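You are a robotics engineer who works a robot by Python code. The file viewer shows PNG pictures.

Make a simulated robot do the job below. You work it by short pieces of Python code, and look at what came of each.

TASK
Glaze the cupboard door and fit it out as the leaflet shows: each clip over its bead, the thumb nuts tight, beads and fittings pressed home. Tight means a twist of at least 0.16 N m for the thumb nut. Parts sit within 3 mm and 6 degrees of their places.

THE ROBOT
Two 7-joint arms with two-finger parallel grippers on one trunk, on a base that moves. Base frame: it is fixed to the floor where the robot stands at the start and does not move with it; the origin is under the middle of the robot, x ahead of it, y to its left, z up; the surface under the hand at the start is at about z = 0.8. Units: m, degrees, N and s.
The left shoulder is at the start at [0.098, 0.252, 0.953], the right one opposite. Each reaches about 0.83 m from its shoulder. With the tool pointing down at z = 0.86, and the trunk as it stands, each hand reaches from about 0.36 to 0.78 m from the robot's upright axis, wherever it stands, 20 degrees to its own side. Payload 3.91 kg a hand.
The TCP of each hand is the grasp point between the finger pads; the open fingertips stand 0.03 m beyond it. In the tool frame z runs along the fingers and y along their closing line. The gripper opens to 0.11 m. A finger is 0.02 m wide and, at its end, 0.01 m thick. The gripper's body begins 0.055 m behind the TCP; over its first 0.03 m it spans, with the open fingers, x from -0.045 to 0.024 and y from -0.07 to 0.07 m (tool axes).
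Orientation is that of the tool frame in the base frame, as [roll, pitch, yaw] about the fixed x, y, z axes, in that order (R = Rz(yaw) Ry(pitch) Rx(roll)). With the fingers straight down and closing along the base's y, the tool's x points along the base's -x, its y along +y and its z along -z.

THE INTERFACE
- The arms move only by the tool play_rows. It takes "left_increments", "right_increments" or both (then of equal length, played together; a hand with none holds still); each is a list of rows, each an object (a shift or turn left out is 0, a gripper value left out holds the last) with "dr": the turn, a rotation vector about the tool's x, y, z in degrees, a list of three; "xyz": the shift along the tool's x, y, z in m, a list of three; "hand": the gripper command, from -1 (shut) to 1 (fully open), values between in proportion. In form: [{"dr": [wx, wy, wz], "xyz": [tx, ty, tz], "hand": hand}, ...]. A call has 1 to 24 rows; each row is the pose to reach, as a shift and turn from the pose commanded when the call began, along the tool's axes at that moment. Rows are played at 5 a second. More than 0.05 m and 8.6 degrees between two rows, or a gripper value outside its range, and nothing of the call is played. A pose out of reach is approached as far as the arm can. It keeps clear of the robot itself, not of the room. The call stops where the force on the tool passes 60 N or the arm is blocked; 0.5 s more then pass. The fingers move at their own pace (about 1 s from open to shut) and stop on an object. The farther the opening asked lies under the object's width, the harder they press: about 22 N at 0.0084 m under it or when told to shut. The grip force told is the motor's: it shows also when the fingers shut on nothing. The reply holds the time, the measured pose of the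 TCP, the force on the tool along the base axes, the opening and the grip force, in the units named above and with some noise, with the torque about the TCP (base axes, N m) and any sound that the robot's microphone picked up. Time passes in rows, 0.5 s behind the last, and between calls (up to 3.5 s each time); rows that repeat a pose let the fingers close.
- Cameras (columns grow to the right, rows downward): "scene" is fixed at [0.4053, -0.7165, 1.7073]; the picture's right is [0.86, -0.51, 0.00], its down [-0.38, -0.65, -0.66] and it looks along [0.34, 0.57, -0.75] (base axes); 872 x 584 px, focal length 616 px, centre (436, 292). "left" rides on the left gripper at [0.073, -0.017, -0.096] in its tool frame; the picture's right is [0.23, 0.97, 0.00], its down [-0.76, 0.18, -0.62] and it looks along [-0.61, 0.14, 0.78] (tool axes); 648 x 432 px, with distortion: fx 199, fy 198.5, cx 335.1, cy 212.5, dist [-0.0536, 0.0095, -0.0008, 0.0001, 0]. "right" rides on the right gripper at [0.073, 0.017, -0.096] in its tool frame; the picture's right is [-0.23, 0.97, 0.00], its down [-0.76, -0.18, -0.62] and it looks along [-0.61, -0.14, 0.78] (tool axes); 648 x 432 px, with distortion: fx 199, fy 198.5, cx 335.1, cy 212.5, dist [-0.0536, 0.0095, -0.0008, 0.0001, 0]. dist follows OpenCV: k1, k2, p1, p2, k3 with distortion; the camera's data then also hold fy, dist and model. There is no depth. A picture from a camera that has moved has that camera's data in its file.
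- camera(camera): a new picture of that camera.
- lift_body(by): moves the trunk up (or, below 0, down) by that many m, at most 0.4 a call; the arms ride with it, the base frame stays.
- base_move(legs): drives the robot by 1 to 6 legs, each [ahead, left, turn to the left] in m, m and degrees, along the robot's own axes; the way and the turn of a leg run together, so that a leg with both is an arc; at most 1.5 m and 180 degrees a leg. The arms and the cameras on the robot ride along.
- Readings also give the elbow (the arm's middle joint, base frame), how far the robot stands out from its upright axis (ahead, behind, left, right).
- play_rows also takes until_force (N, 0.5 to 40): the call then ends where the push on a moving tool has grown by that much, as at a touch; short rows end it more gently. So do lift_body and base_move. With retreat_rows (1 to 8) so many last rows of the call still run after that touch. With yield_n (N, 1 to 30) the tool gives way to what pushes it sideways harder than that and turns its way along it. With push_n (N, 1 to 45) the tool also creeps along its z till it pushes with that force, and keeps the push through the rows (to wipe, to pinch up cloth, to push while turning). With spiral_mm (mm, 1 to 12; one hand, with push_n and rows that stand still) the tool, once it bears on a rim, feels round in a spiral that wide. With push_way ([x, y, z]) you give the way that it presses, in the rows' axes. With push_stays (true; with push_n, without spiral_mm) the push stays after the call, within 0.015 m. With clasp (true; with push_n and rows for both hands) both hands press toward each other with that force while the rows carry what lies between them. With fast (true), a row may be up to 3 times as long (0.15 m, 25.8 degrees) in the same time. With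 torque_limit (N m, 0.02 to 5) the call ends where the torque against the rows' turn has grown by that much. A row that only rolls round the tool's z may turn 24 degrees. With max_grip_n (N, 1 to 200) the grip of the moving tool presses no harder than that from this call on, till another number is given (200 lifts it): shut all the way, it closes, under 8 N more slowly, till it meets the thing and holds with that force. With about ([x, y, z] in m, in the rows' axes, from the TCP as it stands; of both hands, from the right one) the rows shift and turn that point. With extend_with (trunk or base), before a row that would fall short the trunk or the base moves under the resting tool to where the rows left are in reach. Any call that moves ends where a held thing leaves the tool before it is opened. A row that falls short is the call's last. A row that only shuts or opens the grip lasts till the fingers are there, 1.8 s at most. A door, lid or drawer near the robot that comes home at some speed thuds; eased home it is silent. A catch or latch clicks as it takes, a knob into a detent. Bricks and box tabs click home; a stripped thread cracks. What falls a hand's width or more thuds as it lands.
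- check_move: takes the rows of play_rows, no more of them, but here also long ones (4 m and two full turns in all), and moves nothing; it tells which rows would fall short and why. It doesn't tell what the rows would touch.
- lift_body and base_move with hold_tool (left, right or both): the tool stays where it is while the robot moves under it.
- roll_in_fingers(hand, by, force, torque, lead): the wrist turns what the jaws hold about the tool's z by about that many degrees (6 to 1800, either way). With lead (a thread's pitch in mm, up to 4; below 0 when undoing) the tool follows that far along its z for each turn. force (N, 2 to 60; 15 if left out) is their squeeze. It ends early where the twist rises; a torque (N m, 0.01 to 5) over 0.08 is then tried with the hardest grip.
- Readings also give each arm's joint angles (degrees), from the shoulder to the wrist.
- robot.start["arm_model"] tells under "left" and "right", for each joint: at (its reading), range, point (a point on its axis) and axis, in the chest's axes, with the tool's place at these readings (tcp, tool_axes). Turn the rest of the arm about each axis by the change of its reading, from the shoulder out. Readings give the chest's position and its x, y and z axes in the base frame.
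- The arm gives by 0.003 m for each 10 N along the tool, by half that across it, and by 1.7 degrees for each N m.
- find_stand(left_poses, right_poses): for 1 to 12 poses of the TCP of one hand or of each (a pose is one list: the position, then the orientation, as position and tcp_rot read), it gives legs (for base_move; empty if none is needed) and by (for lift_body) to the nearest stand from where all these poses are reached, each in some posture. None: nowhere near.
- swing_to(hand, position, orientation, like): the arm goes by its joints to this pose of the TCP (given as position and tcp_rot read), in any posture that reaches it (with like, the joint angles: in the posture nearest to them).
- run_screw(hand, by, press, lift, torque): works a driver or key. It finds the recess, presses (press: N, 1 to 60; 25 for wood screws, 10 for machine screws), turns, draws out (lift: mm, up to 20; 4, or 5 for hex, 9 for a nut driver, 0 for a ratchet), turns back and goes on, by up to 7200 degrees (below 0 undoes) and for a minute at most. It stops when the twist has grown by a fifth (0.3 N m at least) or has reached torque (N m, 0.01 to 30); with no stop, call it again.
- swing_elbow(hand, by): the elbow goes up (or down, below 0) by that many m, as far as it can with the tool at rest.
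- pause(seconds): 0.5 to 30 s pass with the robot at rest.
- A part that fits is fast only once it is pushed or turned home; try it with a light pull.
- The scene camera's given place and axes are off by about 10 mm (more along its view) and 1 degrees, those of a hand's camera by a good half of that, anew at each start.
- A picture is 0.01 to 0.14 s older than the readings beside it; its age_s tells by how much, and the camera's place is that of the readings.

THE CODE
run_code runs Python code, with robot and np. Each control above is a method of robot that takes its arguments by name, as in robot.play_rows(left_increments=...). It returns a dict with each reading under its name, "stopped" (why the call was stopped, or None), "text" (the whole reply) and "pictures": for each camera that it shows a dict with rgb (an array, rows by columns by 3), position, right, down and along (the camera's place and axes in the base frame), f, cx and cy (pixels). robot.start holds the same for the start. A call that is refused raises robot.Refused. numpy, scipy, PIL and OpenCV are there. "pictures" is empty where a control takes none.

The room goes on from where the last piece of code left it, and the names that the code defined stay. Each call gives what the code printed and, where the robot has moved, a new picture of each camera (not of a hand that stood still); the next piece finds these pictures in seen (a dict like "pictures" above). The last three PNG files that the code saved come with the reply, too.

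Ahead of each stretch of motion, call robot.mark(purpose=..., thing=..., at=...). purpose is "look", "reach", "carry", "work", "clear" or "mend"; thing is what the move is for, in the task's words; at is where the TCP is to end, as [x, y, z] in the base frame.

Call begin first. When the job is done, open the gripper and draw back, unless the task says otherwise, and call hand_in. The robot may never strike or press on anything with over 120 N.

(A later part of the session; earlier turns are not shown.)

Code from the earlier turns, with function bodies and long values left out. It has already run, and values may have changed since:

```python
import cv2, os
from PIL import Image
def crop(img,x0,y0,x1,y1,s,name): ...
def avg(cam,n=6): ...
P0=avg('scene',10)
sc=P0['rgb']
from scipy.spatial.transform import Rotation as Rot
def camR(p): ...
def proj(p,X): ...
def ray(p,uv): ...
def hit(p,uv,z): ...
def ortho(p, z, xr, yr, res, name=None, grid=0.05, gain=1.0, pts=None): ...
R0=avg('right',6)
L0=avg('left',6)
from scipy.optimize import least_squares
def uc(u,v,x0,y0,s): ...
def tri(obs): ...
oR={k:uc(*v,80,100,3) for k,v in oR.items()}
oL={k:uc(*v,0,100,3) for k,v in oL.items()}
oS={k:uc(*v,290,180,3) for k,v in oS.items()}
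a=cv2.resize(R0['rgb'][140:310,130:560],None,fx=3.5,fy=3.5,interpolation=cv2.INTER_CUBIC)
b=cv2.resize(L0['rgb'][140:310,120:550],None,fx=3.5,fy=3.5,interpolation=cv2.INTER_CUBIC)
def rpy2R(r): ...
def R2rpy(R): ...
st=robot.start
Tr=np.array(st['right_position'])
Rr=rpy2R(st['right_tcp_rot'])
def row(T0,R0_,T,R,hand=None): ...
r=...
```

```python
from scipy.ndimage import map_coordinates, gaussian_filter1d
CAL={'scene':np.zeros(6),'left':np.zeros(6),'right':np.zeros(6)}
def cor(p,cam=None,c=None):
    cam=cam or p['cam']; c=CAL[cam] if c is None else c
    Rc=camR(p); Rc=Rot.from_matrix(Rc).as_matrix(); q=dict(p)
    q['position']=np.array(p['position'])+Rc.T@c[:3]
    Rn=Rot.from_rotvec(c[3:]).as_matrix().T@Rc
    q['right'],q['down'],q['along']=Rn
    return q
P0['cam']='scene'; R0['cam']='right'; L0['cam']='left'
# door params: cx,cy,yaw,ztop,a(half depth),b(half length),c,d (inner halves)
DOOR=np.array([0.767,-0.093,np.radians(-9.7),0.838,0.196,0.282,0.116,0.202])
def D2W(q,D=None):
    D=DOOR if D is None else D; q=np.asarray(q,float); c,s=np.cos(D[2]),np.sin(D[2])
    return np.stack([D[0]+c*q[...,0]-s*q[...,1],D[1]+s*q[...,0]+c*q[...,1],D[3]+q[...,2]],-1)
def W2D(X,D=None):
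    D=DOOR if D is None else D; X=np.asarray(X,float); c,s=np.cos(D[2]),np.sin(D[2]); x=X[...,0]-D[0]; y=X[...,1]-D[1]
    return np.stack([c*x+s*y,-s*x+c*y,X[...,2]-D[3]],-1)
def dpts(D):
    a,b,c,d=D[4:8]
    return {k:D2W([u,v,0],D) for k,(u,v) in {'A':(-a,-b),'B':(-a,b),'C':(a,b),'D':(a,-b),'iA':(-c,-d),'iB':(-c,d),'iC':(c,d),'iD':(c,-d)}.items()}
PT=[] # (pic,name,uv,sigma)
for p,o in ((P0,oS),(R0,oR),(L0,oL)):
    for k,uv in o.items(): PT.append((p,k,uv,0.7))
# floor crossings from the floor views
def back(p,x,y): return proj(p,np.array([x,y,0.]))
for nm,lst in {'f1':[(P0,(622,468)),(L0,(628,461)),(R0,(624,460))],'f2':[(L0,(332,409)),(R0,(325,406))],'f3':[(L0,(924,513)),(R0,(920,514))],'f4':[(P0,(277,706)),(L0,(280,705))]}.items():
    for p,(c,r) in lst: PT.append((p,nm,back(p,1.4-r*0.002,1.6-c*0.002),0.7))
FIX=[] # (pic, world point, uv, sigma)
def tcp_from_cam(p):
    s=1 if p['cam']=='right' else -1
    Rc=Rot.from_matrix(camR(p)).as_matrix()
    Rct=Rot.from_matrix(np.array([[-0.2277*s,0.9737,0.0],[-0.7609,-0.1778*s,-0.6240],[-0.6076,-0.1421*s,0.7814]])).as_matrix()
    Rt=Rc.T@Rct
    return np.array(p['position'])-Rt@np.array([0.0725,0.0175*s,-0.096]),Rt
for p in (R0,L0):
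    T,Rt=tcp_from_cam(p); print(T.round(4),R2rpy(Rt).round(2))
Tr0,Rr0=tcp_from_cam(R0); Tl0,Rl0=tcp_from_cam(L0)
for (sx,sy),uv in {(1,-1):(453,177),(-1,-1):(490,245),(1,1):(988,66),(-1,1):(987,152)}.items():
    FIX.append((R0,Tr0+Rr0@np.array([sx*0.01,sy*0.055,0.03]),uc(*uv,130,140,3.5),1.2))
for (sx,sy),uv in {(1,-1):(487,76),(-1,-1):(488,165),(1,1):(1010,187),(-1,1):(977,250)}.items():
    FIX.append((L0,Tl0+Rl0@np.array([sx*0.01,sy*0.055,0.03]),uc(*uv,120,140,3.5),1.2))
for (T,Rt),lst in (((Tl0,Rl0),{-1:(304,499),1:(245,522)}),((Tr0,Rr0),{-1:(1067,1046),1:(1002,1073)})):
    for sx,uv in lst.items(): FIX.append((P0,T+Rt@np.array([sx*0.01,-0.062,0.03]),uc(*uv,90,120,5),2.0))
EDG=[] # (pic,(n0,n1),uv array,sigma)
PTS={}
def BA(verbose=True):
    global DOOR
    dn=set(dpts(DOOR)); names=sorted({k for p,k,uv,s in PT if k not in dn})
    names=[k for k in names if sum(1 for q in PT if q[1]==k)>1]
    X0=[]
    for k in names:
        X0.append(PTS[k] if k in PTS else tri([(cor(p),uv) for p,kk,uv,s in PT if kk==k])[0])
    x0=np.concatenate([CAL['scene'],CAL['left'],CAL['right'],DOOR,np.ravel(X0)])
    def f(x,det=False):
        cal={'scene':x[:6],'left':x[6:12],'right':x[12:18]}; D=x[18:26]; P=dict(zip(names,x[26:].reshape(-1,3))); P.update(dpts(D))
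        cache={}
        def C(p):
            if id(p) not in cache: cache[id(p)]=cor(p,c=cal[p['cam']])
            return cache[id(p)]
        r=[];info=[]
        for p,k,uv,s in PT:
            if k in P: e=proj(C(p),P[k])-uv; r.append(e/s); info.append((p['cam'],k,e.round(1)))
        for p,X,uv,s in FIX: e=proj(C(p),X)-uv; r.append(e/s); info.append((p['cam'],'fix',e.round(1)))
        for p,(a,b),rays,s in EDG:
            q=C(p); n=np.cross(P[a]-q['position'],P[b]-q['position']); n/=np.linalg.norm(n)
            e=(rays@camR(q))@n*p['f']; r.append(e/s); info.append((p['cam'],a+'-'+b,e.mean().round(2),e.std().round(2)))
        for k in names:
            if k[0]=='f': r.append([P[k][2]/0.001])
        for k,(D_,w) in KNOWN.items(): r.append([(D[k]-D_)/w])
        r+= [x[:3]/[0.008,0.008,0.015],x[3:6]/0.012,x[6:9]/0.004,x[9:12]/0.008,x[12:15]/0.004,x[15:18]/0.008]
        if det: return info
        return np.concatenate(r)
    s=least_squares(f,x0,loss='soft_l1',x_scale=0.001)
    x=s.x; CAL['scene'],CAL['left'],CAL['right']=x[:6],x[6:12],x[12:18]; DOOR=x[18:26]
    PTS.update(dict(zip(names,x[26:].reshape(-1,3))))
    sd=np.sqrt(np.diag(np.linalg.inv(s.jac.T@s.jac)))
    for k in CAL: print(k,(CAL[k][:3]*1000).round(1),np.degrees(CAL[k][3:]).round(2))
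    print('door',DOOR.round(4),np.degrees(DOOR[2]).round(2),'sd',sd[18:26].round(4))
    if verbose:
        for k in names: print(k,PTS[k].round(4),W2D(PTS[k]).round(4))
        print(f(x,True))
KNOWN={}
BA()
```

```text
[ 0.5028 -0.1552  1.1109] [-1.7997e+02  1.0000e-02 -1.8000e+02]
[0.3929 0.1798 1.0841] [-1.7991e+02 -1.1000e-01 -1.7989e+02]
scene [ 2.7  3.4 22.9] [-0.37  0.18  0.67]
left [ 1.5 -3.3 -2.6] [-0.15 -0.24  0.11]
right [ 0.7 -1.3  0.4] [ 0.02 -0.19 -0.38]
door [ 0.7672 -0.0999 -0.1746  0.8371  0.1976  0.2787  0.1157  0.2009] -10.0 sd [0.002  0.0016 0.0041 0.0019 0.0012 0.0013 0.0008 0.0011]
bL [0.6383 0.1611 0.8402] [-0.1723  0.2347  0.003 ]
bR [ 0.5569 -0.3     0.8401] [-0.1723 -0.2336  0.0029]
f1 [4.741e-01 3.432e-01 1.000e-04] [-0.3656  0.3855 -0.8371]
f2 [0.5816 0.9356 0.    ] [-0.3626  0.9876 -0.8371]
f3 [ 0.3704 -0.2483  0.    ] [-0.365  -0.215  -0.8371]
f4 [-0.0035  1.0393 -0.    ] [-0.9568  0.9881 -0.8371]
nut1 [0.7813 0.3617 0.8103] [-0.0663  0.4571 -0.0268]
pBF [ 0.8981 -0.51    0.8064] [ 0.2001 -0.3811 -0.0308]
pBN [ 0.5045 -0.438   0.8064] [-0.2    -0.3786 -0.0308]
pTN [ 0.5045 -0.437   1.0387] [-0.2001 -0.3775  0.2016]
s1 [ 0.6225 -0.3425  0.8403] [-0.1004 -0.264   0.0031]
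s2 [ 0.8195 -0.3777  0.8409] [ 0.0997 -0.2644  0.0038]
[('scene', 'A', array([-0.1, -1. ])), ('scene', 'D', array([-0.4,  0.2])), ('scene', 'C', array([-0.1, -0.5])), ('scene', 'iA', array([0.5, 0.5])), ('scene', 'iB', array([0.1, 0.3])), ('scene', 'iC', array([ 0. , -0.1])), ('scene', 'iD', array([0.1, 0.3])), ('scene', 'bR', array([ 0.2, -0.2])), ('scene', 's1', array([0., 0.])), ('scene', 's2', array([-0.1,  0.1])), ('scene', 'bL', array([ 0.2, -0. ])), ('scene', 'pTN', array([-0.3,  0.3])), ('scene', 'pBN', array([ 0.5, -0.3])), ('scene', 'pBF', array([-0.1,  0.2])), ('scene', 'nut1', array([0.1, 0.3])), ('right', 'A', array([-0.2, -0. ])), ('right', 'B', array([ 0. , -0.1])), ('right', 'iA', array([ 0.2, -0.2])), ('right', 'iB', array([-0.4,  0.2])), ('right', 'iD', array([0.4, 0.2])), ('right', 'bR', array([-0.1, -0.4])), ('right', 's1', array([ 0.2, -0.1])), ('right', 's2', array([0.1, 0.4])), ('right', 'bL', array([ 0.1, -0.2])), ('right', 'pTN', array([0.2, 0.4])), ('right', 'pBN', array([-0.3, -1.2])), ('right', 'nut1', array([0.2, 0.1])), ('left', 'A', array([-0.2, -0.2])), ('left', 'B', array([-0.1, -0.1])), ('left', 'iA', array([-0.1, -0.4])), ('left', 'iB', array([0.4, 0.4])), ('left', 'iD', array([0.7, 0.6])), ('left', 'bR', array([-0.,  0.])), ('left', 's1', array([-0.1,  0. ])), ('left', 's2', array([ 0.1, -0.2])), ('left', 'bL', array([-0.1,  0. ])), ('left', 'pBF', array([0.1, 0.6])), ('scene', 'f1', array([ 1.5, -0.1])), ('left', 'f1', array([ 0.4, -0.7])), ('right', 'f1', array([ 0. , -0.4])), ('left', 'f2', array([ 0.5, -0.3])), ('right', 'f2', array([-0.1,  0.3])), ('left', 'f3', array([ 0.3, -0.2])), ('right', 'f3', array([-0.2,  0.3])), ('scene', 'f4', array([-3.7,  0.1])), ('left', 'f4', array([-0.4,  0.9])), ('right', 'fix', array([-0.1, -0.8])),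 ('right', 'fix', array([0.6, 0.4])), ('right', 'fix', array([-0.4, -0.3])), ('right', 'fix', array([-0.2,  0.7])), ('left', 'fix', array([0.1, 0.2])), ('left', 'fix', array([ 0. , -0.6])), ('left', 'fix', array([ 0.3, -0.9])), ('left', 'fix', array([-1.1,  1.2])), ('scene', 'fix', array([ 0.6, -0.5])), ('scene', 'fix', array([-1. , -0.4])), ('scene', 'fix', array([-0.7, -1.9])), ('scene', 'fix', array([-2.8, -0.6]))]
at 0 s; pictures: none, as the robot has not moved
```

```python
def gray(p):
    if 'g' not in p: p['g']=(p['f32'] if 'f32' in p else p['rgb'].astype(np.float32))@np.float32([0.3,0.59,0.11])
    return p['g']
def edge_pts(p,X0,X1,t0=0.05,t1=0.95,n=24,w=2.0,sign=0,thr=3.0,img=None):
    q=cor(p); g=gray(p) if img is None else img; out=[]
    for t in np.linspace(t0,t1,n):
        X=X0+(X1-X0)*t; a=proj(q,X); b=proj(q,X+(X1-X0)*0.002); d=(b-a)/np.linalg.norm(b-a); nn=np.array([-d[1],d[0]])
        if not(3<a[0]<g.shape[1]-4 and 3<a[1]<g.shape[0]-4): continue
        s=np.arange(-w-2,w+2.01,0.1); pr=0
        for k in (-2,-1,0,1,2):
            P_=a+s[:,None]*nn+k*d; pr=pr+map_coordinates(g,[P_[:,1],P_[:,0]],order=1)/5
        gr=gaussian_filter1d(pr,4,order=1)*10; m=np.abs(s)<=w
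        v=np.abs(gr) if sign==0 else sign*gr
        i=np.argmax(np.where(m,v,-1e9))
        if v[i]<thr or abs(s[i])>w-0.15: continue
        out.append(a+s[i]*nn)
    return np.array(out)
def camrays(p,uv): return ray(p,uv)@np.linalg.inv(camR(p))
def add_edge(p,a,b,t0=0.05,t1=0.95,sig=1.0,**k):
    P=dict(PTS); P.update(dpts(DOOR)); uv=edge_pts(p,P[a],P[b],t0,t1,**k)
    if len(uv)<4: print('few',p['cam'],a,b); return
    r=camrays(p,uv); r/=np.linalg.norm(r,axis=1,keepdims=True)
    EDG.append((p,(a,b),r,sig)); p.setdefault('e',[]).append(uv)
EDG.clear()
for a,b,t0,t1 in [('A','B',0.12,0.55),('B','C',0.3,0.95),('C','D',0.05,0.95),('iA','iB',0.05,0.95),('iB','iC',0.3,0.95),('iC','iD',0.05,0.95),('iD','iA',0.05,0.95)]: add_edge(P0,a,b,t0,t1)
for a,b,t0,t1 in [('A','B',0.2,0.8),('A','D',0.03,0.3),('B','C',0.05,0.4),('iA','iB',0.05,0.55),('iA','iD',0.05,0.95),('iD','iC',0.03,0.35)]: add_edge(R0,a,b,t0,t1)
for a,b,t0,t1 in [('A','D',0.05,0.9),('iA','iB',0.05,0.4),('iA','iD',0.05,0.95),('B','C',0.05,0.35)]: add_edge(L0,a,b,t0,t1)
BA()
def dortho(p,z,ur,vr,res,name=None,grid=0.01,gain=1.0,pts=None,lab=5):
    # door axes: up=+u, left=+v ; z relative to door top
    q=cor(p); us=np.arange(ur[1],ur[0],-res); vs=np.arange(vr[1],vr[0],-res); V,U=np.meshgrid(vs,us)
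    uv=proj(q,D2W(np.stack([U,V,np.full_like(U,z)],-1))).astype(np.float32)
    im=cv2.remap(p['rgb'],uv[...,0],uv[...,1],cv2.INTER_CUBIC)
    im=np.clip(255*(im/255.)**(1/gain),0,255).astype(np.uint8)
    if grid:
        for i in range(int(np.ceil(ur[0]/grid)),int(np.floor(ur[1]/grid))+1):
            r=int(round((ur[1]-i*grid)/res)); cv2.line(im,(0,r),(8,r),(255,0,0),1)
            if i%lab==0: cv2.putText(im,'%.0f'%(i*grid*1000),(10,r+4),0,0.4,(255,255,0),1)
            for j in range(int(np.ceil(vr[0]/grid)),int(np.floor(vr[1]/grid))+1):
                c=int(round((vr[1]-j*grid)/res))
                if i%lab==0 and j%lab==0: cv2.drawMarker(im,(c,r),(255,0,0),cv2.MARKER_CROSS,5,1)
        for j in range(int(np.ceil(vr[0]/grid)),int(np.floor(vr[1]/grid))+1):
            c=int(round((vr[1]-j*grid)/res)); cv2.line(im,(c,0),(c,8),(255,0,0),1)
            if j%lab==0: cv2.putText(im,'%.0f'%(j*grid*1000),(c-12,20),0,0.4,(255,255,0),1)
    if pts is not None:
        for x in pts: cv2.drawMarker(im,(int(round((vr[1]-x[1])/res)),int(round((ur[1]-x[0])/res))),(0,255,0),cv2.MARKER_TILTED_CROSS,9,1)
    if name: Image.fromarray(im).save(name)
    return im
dortho(P0,0,(-0.22,0.22),(-0.3,0.3),0.0004,'a.png',gain=1.3)
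dortho(P0,-0.03,(-0.22,0.45),(0.1,0.75),0.0005,'b.png',gain=1.3)
```

```text
scene [ 3.   5.4 22.4] [-0.27  0.22  0.67]
left [ 1.3 -3.1 -2.8] [-0.1  -0.17  0.11]
right [ 0.7 -1.3  0.2] [ 0.03 -0.15 -0.43]
door [ 0.7677 -0.1    -0.1752  0.8371  0.1985  0.2796  0.1168  0.2013] -10.04 sd [0.0016 0.0014 0.004  0.0016 0.0009 0.0009 0.0005 0.0007]
bL [0.6389 0.1619 0.8393] [-0.1725  0.2354  0.0022]
bR [ 0.5575 -0.3005  0.8392] [-0.172  -0.2341  0.0021]
f1 [4.741e-01 3.444e-01 1.000e-04] [-0.3665  0.3864 -0.8371]
f2 [0.5802 0.9362 0.    ] [-0.3652  0.9876 -0.8371]
f3 [ 0.3698 -0.2479  0.    ] [-0.366  -0.215  -0.8371]
f4 [-0.0048  1.0423  0.    ] [-0.9597  0.9902 -0.8371]
nut1 [0.7846 0.3677 0.8059] [-0.0648  0.4634 -0.0312]
pBF [ 0.8994 -0.5106  0.8049] [ 0.2013 -0.3813 -0.0322]
pBN [ 0.5051 -0.4387  0.8058] [-0.1996 -0.3793 -0.0313]
pTN [ 0.5049 -0.438   1.0382] [-0.1999 -0.3786  0.2011]
s1 [ 0.6232 -0.343   0.8393] [-0.0999 -0.2645  0.0022]
s2 [ 0.8206 -0.3781  0.8397] [ 0.1006 -0.2646  0.0026]
[('scene', 'A', array([-1. , -0.7])), ('scene', 'D', array([-0.1,  0.2])), ('scene', 'C', array([-0.2, -0.7])), ('scene', 'iA', array([-0.5,  0.5])), ('scene', 'iB', array([-0.8,  0.3])), ('scene', 'iC', array([ 0.2, -0.3])), ('scene', 'iD', array([0.3, 0. ])), ('scene', 'bR', array([ 0.1, -0.1])), ('scene', 's1', array([-0. ,  0.1])), ('scene', 's2', array([-0.1,  0.1])), ('scene', 'bL', array([-0.1,  0. ])), ('scene', 'pTN', array([-0.3,  0.2])), ('scene', 'pBN', array([ 0.4, -0.3])), ('scene', 'pBF', array([-0.1,  0.2])), ('scene', 'nut1', array([0.1, 0.2])), ('right', 'A', array([-0.7, -0.3])), ('right', 'B', array([0.3, 0. ])), ('right', 'iA', array([-0.1, -0.5])), ('right', 'iB', array([-0.3,  0.2])), ('right', 'iD', array([0.2, 0.5])), ('right', 'bR', array([-0.1, -0.3])), ('right',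 's1', array([ 0.2, -0. ])), ('right', 's2', array([0. , 0.4])), ('right', 'bL', array([-0.1,  0.1])), ('right', 'pTN', array([0.2, 0.4])), ('right', 'pBN', array([-0.2, -1. ])), ('right', 'nut1', array([0.2, 0.1])), ('left', 'A', array([-1.4, -0.7])), ('left', 'B', array([0.2, 0.1])), ('left', 'iA', array([-0.7, -0.6])), ('left', 'iB', array([0.5, 0.4])), ('left', 'iD', array([0.3, 1. ])), ('left', 'bR', array([0. , 0.1])), ('left', 's1', array([-0.1,  0.1])), ('left', 's2', array([ 0.1, -0.1])), ('left', 'bL', array([0.1, 0.1])), ('left', 'pBF', array([0.1, 0.7])), ('scene', 'f1', array([0.8, 0.1])), ('left', 'f1', array([ 0.4, -0.4])), ('right', 'f1', array([ 0.2, -0.2])), ('left', 'f2', array([ 0.4, -0.3])), ('right', 'f2', array([-0.1,  0.3])), ('left', 'f3', array([ 0.2, -0.1])), ('right', 'f3', array([-0.1,  0.2])), ('scene', 'f4', array([-4.9,  0.1])), ('left', 'f4', array([-0.3,  1.3])), ('right', 'fix', array([ 0. , -0.9])), ('right', 'fix', array([0.6, 0.4])), ('right', 'fix', array([-0.5, -0.1])), ('right', 'fix', array([-0.3,  0.8])), ('left', 'fix', array([0.3, 0.1])), ('left', 'fix', array([ 0.1, -0.7])), ('left', 'fix', array([ 0.2, -1. ])), ('left', 'fix', array([-1.3,  1.1])), ('scene', 'fix', array([ 0.1, -0.7])), ('scene', 'fix', array([-1.5, -0.6])), ('scene', 'fix', array([-1.4, -2.4])), ('scene', 'fix', array([-3.4, -1.1])), ('scene', 'A-B', np.float64(-0.35), np.float64(0.1)), ('scene', 'B-C', np.float64(-0.06), np.float64(0.18)), ('scene', 'C-D', np.float64(0.1), np.float64(0.13)), ('scene', 'iA-iB', np.float64(0.08), np.float64(0.08)), ('scene', 'iB-iC', np.float64(0.04), np.float64(0.05)), ('scene', 'iC-iD', np.float64(-0.17), np.float64(0.12)), ('scene', 'iD-iA', np.float64(0.05), np.float64(0.06)), ('right', 'A-B', np.float64(0.18), np.float64(0.18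)), ('right', 'A-D', np.float64(-0.16), np.float64(0.68)), ('right', 'B-C', np.float64(-0.09), np.float64(0.04)), ('right', 'iA-iB', np.float64(-0.17), np.float64(0.14)), ('right', 'iA-iD', np.float64(0.15), np.float64(0.09)), ('right', 'iD-iC', np.float64(-0.03), np.float64(0.15)), ('left', 'A-D', np.float64(0.15), np.float64(0.08)), ('left', 'iA-iB', np.float64(-0.11), np.float64(0.13)), ('left', 'iA-iD', np.float64(0.16), np.float64(0.06)), ('left', 'B-C', np.float64(-0.04), np.float64(0.19))]
at 0 s; pictures: a.png, b.png
```

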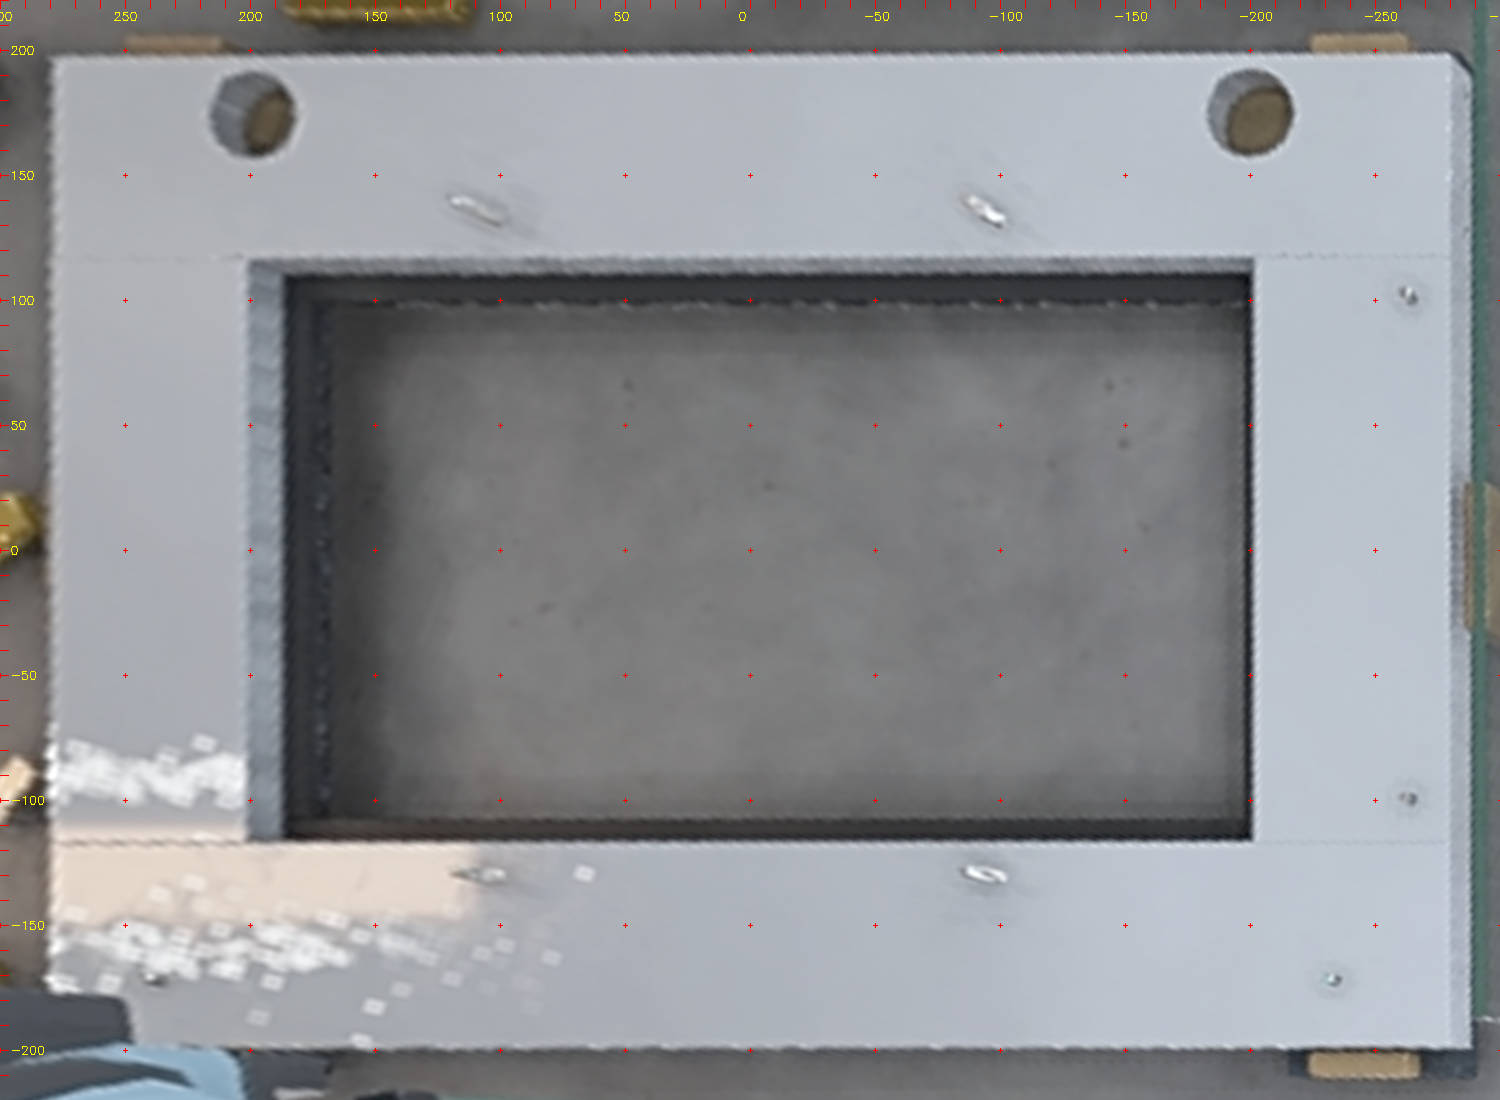

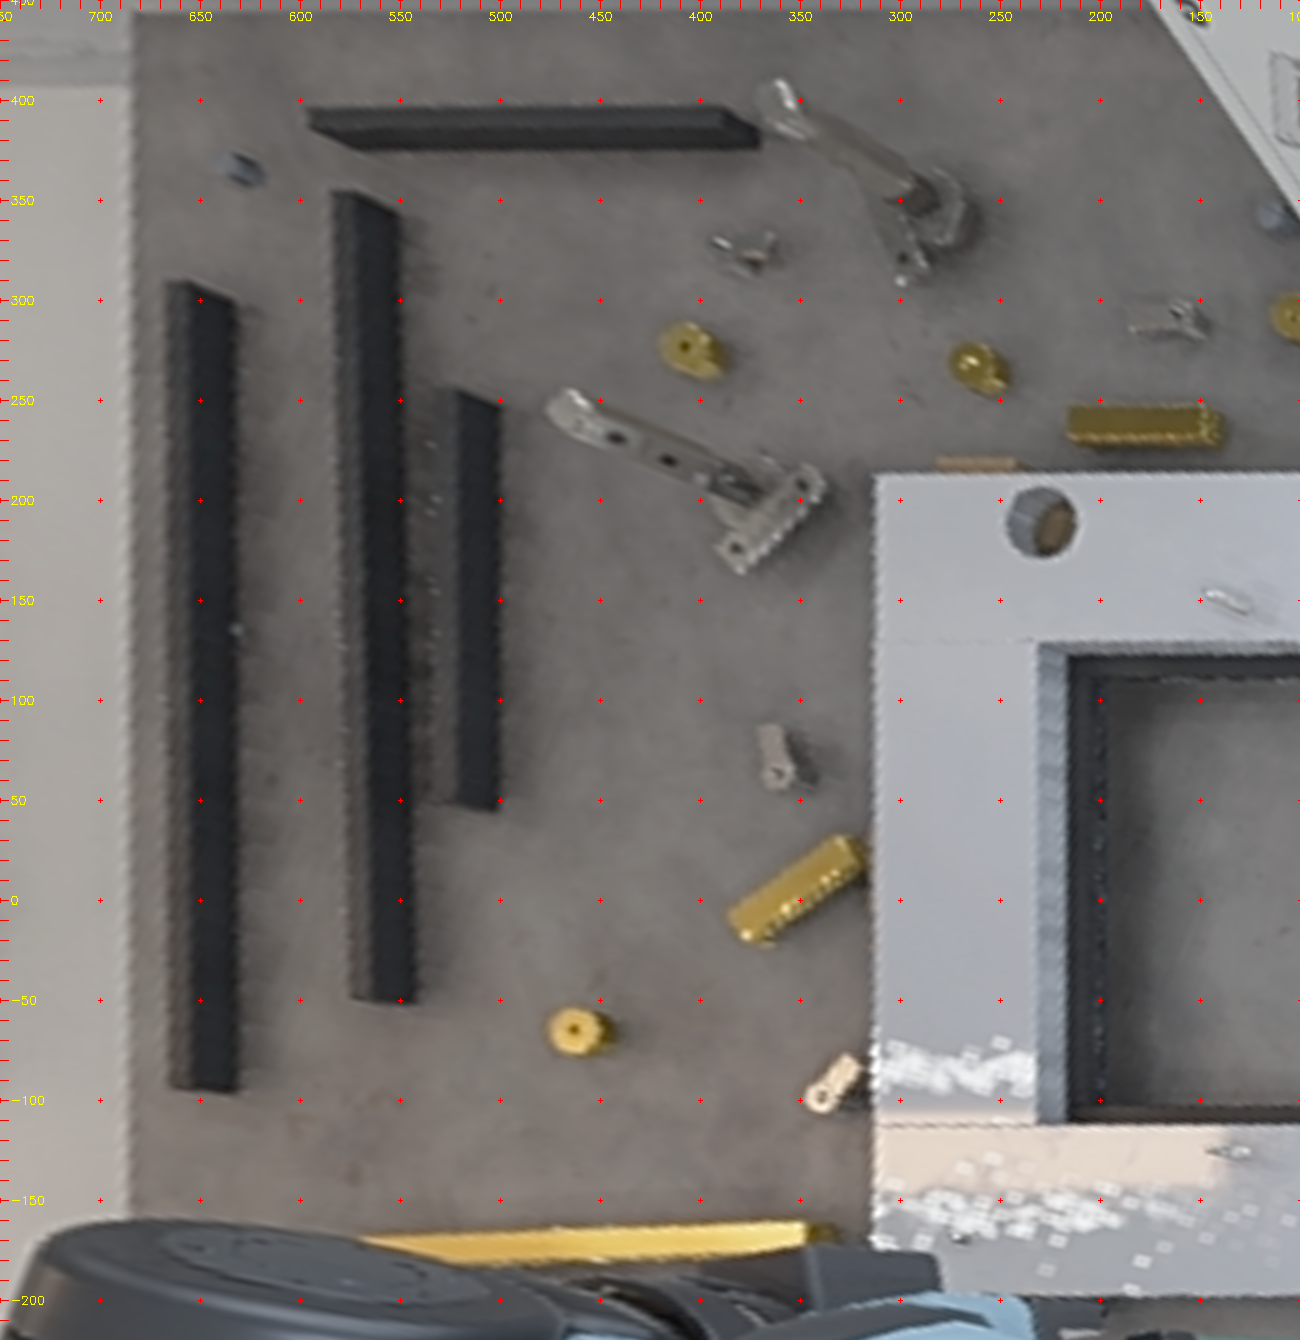

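```python
def plane_view(p,O,ex,ey,xr,yr,res,gain=1.0,grid=0.01,lab=5):
    # O,ex,ey in world; picture right=+ex, up=+ey
    q=cor(p); xs=np.arange(xr[0],xr[1],res); ys=np.arange(yr[1],yr[0],-res); X,Y=np.meshgrid(xs,ys)
    uv=proj(q,O+X[...,None]*ex+Y[...,None]*ey).astype(np.float32)
    im=cv2.remap(p['rgb'],uv[...,0],uv[...,1],cv2.INTER_CUBIC); im=np.clip(255*(im/255.)**(1/gain),0,255).astype(np.uint8)
    for i in range(int(np.ceil(yr[0]/grid)),int(np.floor(yr[1]/grid))+1):
        r=int(round((yr[1]-i*grid)/res)); cv2.line(im,(0,r),(8,r),(255,0,0),1)
        if i%lab==0: cv2.putText(im,'%.0f'%(i*grid*1000),(10,r+4),0,0.4,(255,255,0),1)
        for j in range(int(np.ceil(xr[0]/grid)),int(np.floor(xr[1]/grid))+1):
            if i%lab==0 and j%lab==0: cv2.drawMarker(im,(int(round((j*grid-xr[0])/res)),r),(255,0,0),cv2.MARKER_CROSS,5,1)
    for j in range(int(np.ceil(xr[0]/grid)),int(np.floor(xr[1]/grid))+1):
        c=int(round((j*grid-xr[0])/res)); cv2.line(im,(c,0),(c,8),(255,0,0),1)
        if j%lab==0: cv2.putText(im,'%.0f'%(j*grid*1000),(c-12,20),0,0.4,(255,255,0),1)
    return im
def dirs():
    c,s=np.cos(DOOR[2]),np.sin(DOOR[2]); return np.array([c,s,0]),np.array([-s,c,0]),np.array([0,0,1.])
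eu,ev,ez=dirs()
for p,n in ((P0,'a.png'),(R0,'b.png'),(L0,'c.png')):
    Image.fromarray(plane_view(p,D2W([0,-0.380,0]),eu,ez,(-0.23,0.23),(-0.06,0.23),0.00033,gain=1.2)).save(n)
print(W2D(cor(P0)['position']))
```

```text
[-0.24278289 -0.66126938  0.8497279 ]
at 0 s; pictures: a.png, b.png, c.png
```

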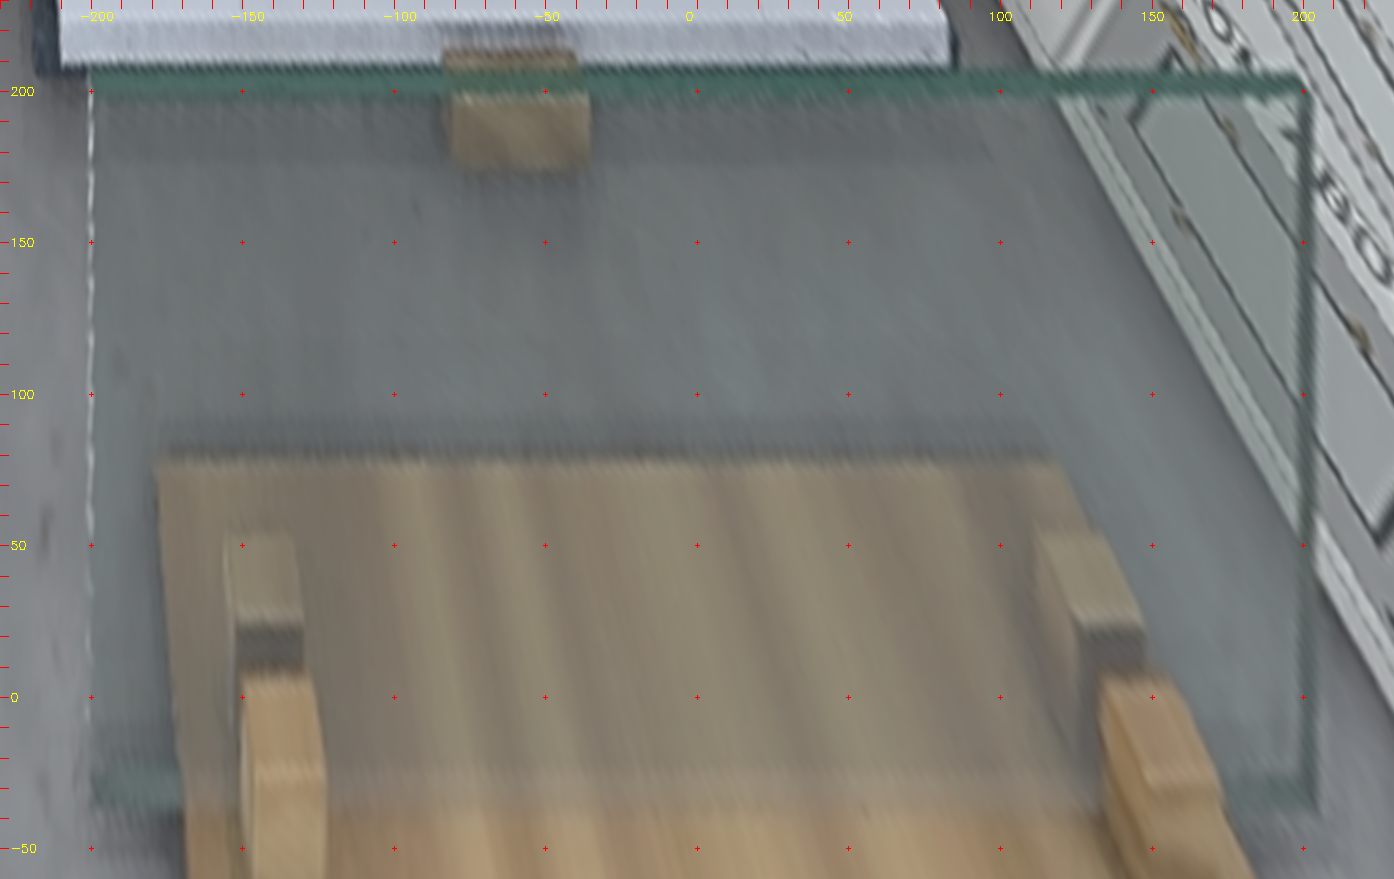

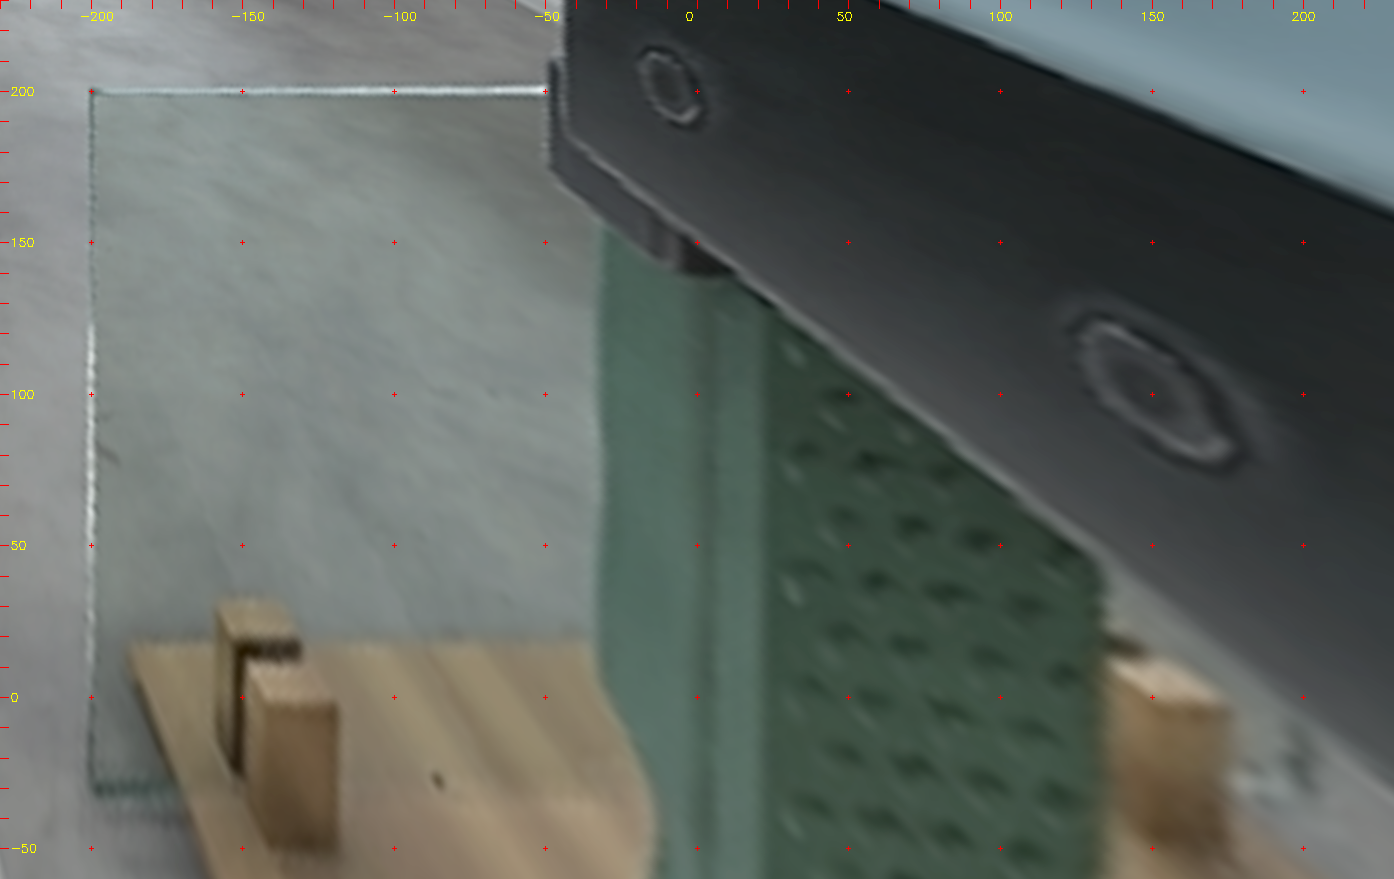

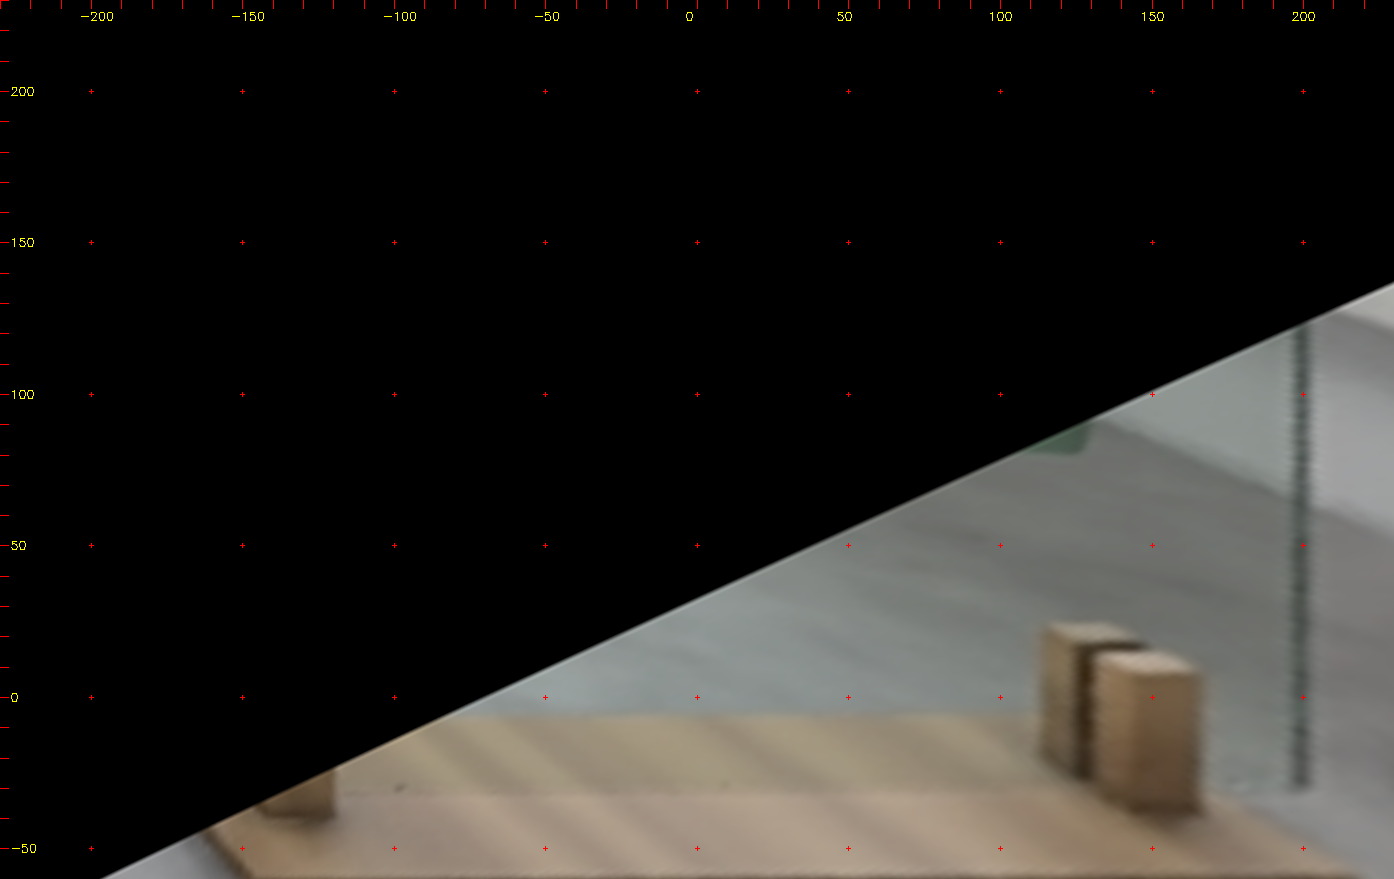

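```python
AM=robot.start['arm_model']
def _rot(ax,a):
    x,y,z=ax; c,s=np.cos(a),np.sin(a); C=1-c
    return np.array([[c+x*x*C,x*y*C-z*s,x*z*C+y*s],[y*x*C+z*s,c+y*y*C,y*z*C-x*s],[z*x*C-y*s,z*y*C+x*s,c+z*z*C]])
ARM={h:dict(at=np.radians(m['at']),rng=np.radians(m['range']),pt=np.array(m['point']),ax=np.array(m['axis'])/np.linalg.norm(m['axis'],axis=1,keepdims=True),tcp=np.array(m['tcp']),R=Rot.from_matrix(np.array(m['tool_axes']).T).as_matrix()) for h,m in AM.items()}
def fk(h,q):
    m=ARM[h]; R=np.eye(3); t=np.zeros(3); P=[];A=[]
    for i in range(7):
        P.append(R@m['pt'][i]+t); A.append(R@m['ax'][i])
        Ri=_rot(m['ax'][i],q[i]-m['at'][i]); t=t+R@(m['pt'][i]-Ri@m['pt'][i]); R=R@Ri
    return R@m['tcp']+t,R@m['R'],np.array(P),np.array(A)
def rotvec(R):
    v=np.array([R[2,1]-R[1,2],R[0,2]-R[2,0],R[1,0]-R[0,1]]); s=np.linalg.norm(v)/2; c=(np.trace(R)-1)/2
    if s<1e-6: return v/2 if c>0 else Rot.from_matrix(R).as_rotvec()
    return v/(2*s)*np.arctan2(s,c)
def ik(h,T,R,q0,chest,it=60,mid=0.3):
    Cp,CR=chest; Tc=CR.T@(T-Cp); Rc=CR.T@R; m=ARM[h]; q=np.array(q0,float); lo,hi=m['rng'].T; c=(lo+hi)/2; hw=(hi-lo)/2
    for k in range(it):
        t,Rr,P,A=fk(h,q); e=np.concatenate([Tc-t,0.25*rotvec(Rc@Rr.T)])
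        if k>8 and np.linalg.norm(e)<2e-4: break
        J=np.vstack([np.cross(A,t-P).T,0.25*A.T]); w=np.ones(7)
        g=-mid*((q-c)/hw)**7*(k<it-15)
        for rep in range(3):
            Jw=J*w; Ji=Jw.T@np.linalg.inv(Jw@Jw.T+1e-4*np.eye(6)); dq=w*(Ji@e+(g-Ji@(Jw@g)))
            bad=((q>=hi-1e-6)&(dq>0))|((q<=lo+1e-6)&(dq<0))
            if not bad.any(): break
            w=w*(~bad)
        n=np.abs(dq).max()
        if n>0.3: dq*=0.3/n
        q=np.clip(q+dq,lo,hi)
    t,Rr,P,A=fk(h,q); err=np.linalg.norm(Tc-t)+0.25*np.linalg.norm(rotvec(Rc@Rr.T))
    return q,err,(CR@P.T).T+Cp
def Rz(a): return _rot([0,0,1],np.radians(a))
CH0=(np.array([0.0822,0,0.9652]),np.array(st['chest axes']).T)
def chest_at(u,v,psi,ch=None):
    ch=ch or CH0; B=D2W([u,v,0]); B[2]=0; Rb=Rz(np.degrees(DOOR[2])+psi); return B+Rb@ch[0],Rb@ch[1]
def Rdown(ang):
    # tool down; ang = direction of the tool's x in door axes (180: camera toward the robot)
    return Rz(np.degrees(DOOR[2])+ang)@np.diag([1,-1,-1.])
def pose6(T,R): return [float(a) for a in T]+[float(a) for a in R2rpy(R)]
GL=0.215
def pane_pose(a,ang,N=(0.113,-0.014),v=0.0):
    s,c=np.sin(np.radians(a)),np.cos(np.radians(a))
    T=D2W([N[0]-GL*c+0.002*s,v,N[1]+GL*s+0.002*c]); R=_rot(ev,-np.radians(90-a))@Rdown(ang); return T,R
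for ang in (90,270):
    ps=[(D2W([0,-0.379,0.186]),Rdown(180)),(D2W([0,-0.379,0.26]),Rdown(180)),pane_pose(70,ang,(0.105,0.035)),pane_pose(70,ang),pane_pose(45,ang),pane_pose(25,ang),(D2W([-0.12,0,0.06]),_rot(ev,-np.radians(25))@Rdown(ang))]
    print(ps[5][1][:,2])
    r=robot.find_stand(right_poses=[pose6(*p) for p in ps]); print(ang,r['text'])
    if r['legs']: print(W2D([r['legs'][0][0],r['legs'][0][1],0]))
res=[]
for u,v in [(0.25,0.0),(0.3,0.0),(0.35,0.1),(0.3,0.25),(0.36,0.3),(0.38,0.47),(0.36,0.62),(0.33,-0.2),(0.4,0.2),(0.42,0.0),(0.45,0.3)]:
    for h in ('left','right'):
        r=robot.find_stand(**{h+'_poses':[pose6(D2W([u,v,0.0]),Rdown(180))]})
        print(u,v,h,r['legs'],r['by'],W2D([r['legs'][0][0],r['legs'][0][1],0])[:2].round(3) if r['legs'] else None)
```

```text
[ 0.89243971 -0.1579404  -0.42261826]
90 legs: [[0.225, 0.0, 0.0]]
by: 0.1
[-0.55180184  0.00387034 -0.83713443]
[ 0.89243971 -0.1579404  -0.42261826]
270 legs: [[0.225, 0.0, 0.0]]
by: 0.1
[-0.55180184  0.00387034 -0.83713443]
0.25 0.0 left [[0.225, -0.15, 0.0], [0.0, 0.0, -60.0]] 0.0 [-0.526 -0.144]
0.25 0.0 right [[0.225, -0.075, 0.0], [0.0, 0.0, 60.0]] 0.0 [-0.539 -0.07 ]
0.3 0.0 left [[0.225, -0.15, 0.0], [0.0, 0.0, -60.0]] 0.0 [-0.526 -0.144]
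0.3 0.0 right [[0.225, -0.075, 0.0], [0.0, 0.0, 60.0]] 0.0 [-0.539 -0.07 ]
0.35 0.1 left None None None
0.35 0.1 right None None None
0.3 0.25 left [[0.3, 0.225, 0.0], [0.0, 0.0, -60.0]] 0.0 [-0.517  0.238]
0.3 0.25 right [[0.3, 0.225, 0.0], [0.0, 0.0, 60.0]] 0.0 [-0.517  0.238]
0.36 0.3 left None None None
0.36 0.3 right None None None
0.38 0.47 left None None None
0.38 0.47 right None None None
0.36 0.62 left None None None
0.36 0.62 right None None None
0.33 -0.2 left [[0.225, -0.15, 0.0], [0.0, 0.0, -90.0]] 0.0 [-0.526 -0.144]
0.33 -0.2 right [[0.225, -0.15, 0.0], [0.0, 0.0, 60.0]] 0.0 [-0.526 -0.144]
0.4 0.2 left None None None
0.4 0.2 right None None None
0.42 0.0 left None None None
0.42 0.0 right None None None
0.45 0.3 left None None None
0.45 0.3 right None None None
at 0 s; pictures: scene
```

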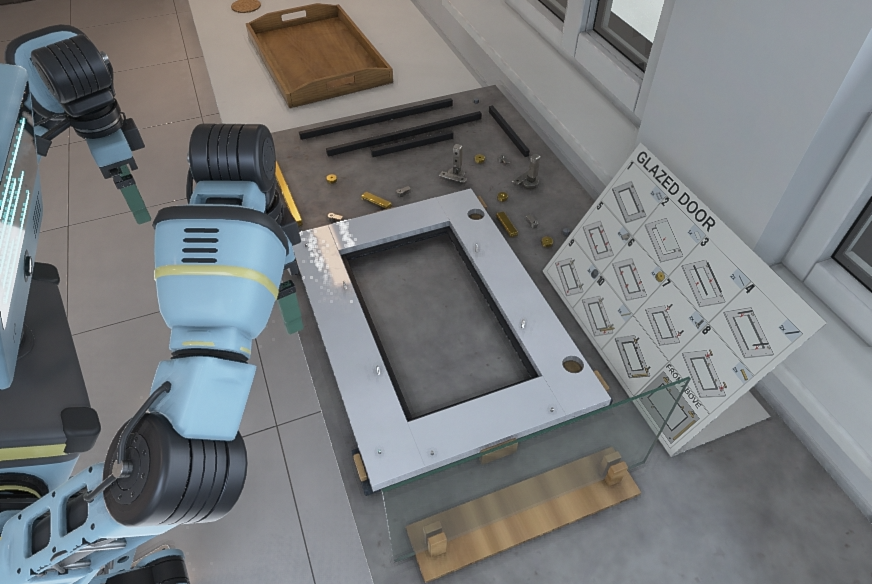

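```python
LOG=[]
def upd(r,show=True):
    global ST
    ST=dict(ST); ST.update({k:v for k,v in r.items() if k not in('pictures',)})
    LOG.append(r['text'])
    if show: print(r['text'])
    return r
ST=dict(robot.start)
robot.mark(purpose='reach',thing='pane',at=[float(a) for a in D2W([0,-0.379,0.186])])
r=upd(robot.lift_body(by=0.1))
```

```text
time: 1.7
left_position: [0.3923, 0.1803, 1.1847]
left_tcp_rot: [180.0, -0.2, -179.9]
left_contact_force: [0.6, 0.3, -0.1]
left_wrist_torque: [0.0, 0.01, 0.02]
left_opening: 0.1101
left_gripper_force: 0.1
left_joint angles: [161.1, 38.0, -79.6, 100.1, 129.0, -115.0, 74.1]
left_elbow: [0.2953, 0.4353, 1.2299]
right_position: [0.5038, -0.1545, 1.2104]
right_tcp_rot: [179.8, 0.0, 180.0]
right_contact_force: [0.0, -0.4, 0.7]
right_wrist_torque: [0.0, -0.02, 0.01]
right_opening: 0.11
right_gripper_force: 0.1
right_joint angles: [163.4, 23.6, -91.6, 70.2, -58.0, 115.1, -126.6]
right_elbow: [0.321, -0.3565, 1.2562]
trunk travel left (down, up): [-0.312, 0.202]
robot x, y, heading: [-0.0031, -0.0037, -0.2]
stands out: [0.555, 0.314, 0.505, 0.427]
chest position: [0.0634, 0.0004, 1.0602]
chest axes: [[0.8388, 0.0, -0.5444], [0.0, 1.0, 0.0], [0.5444, 0.0, 0.8388]]
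at 2 s; pictures: scene, right, left
```

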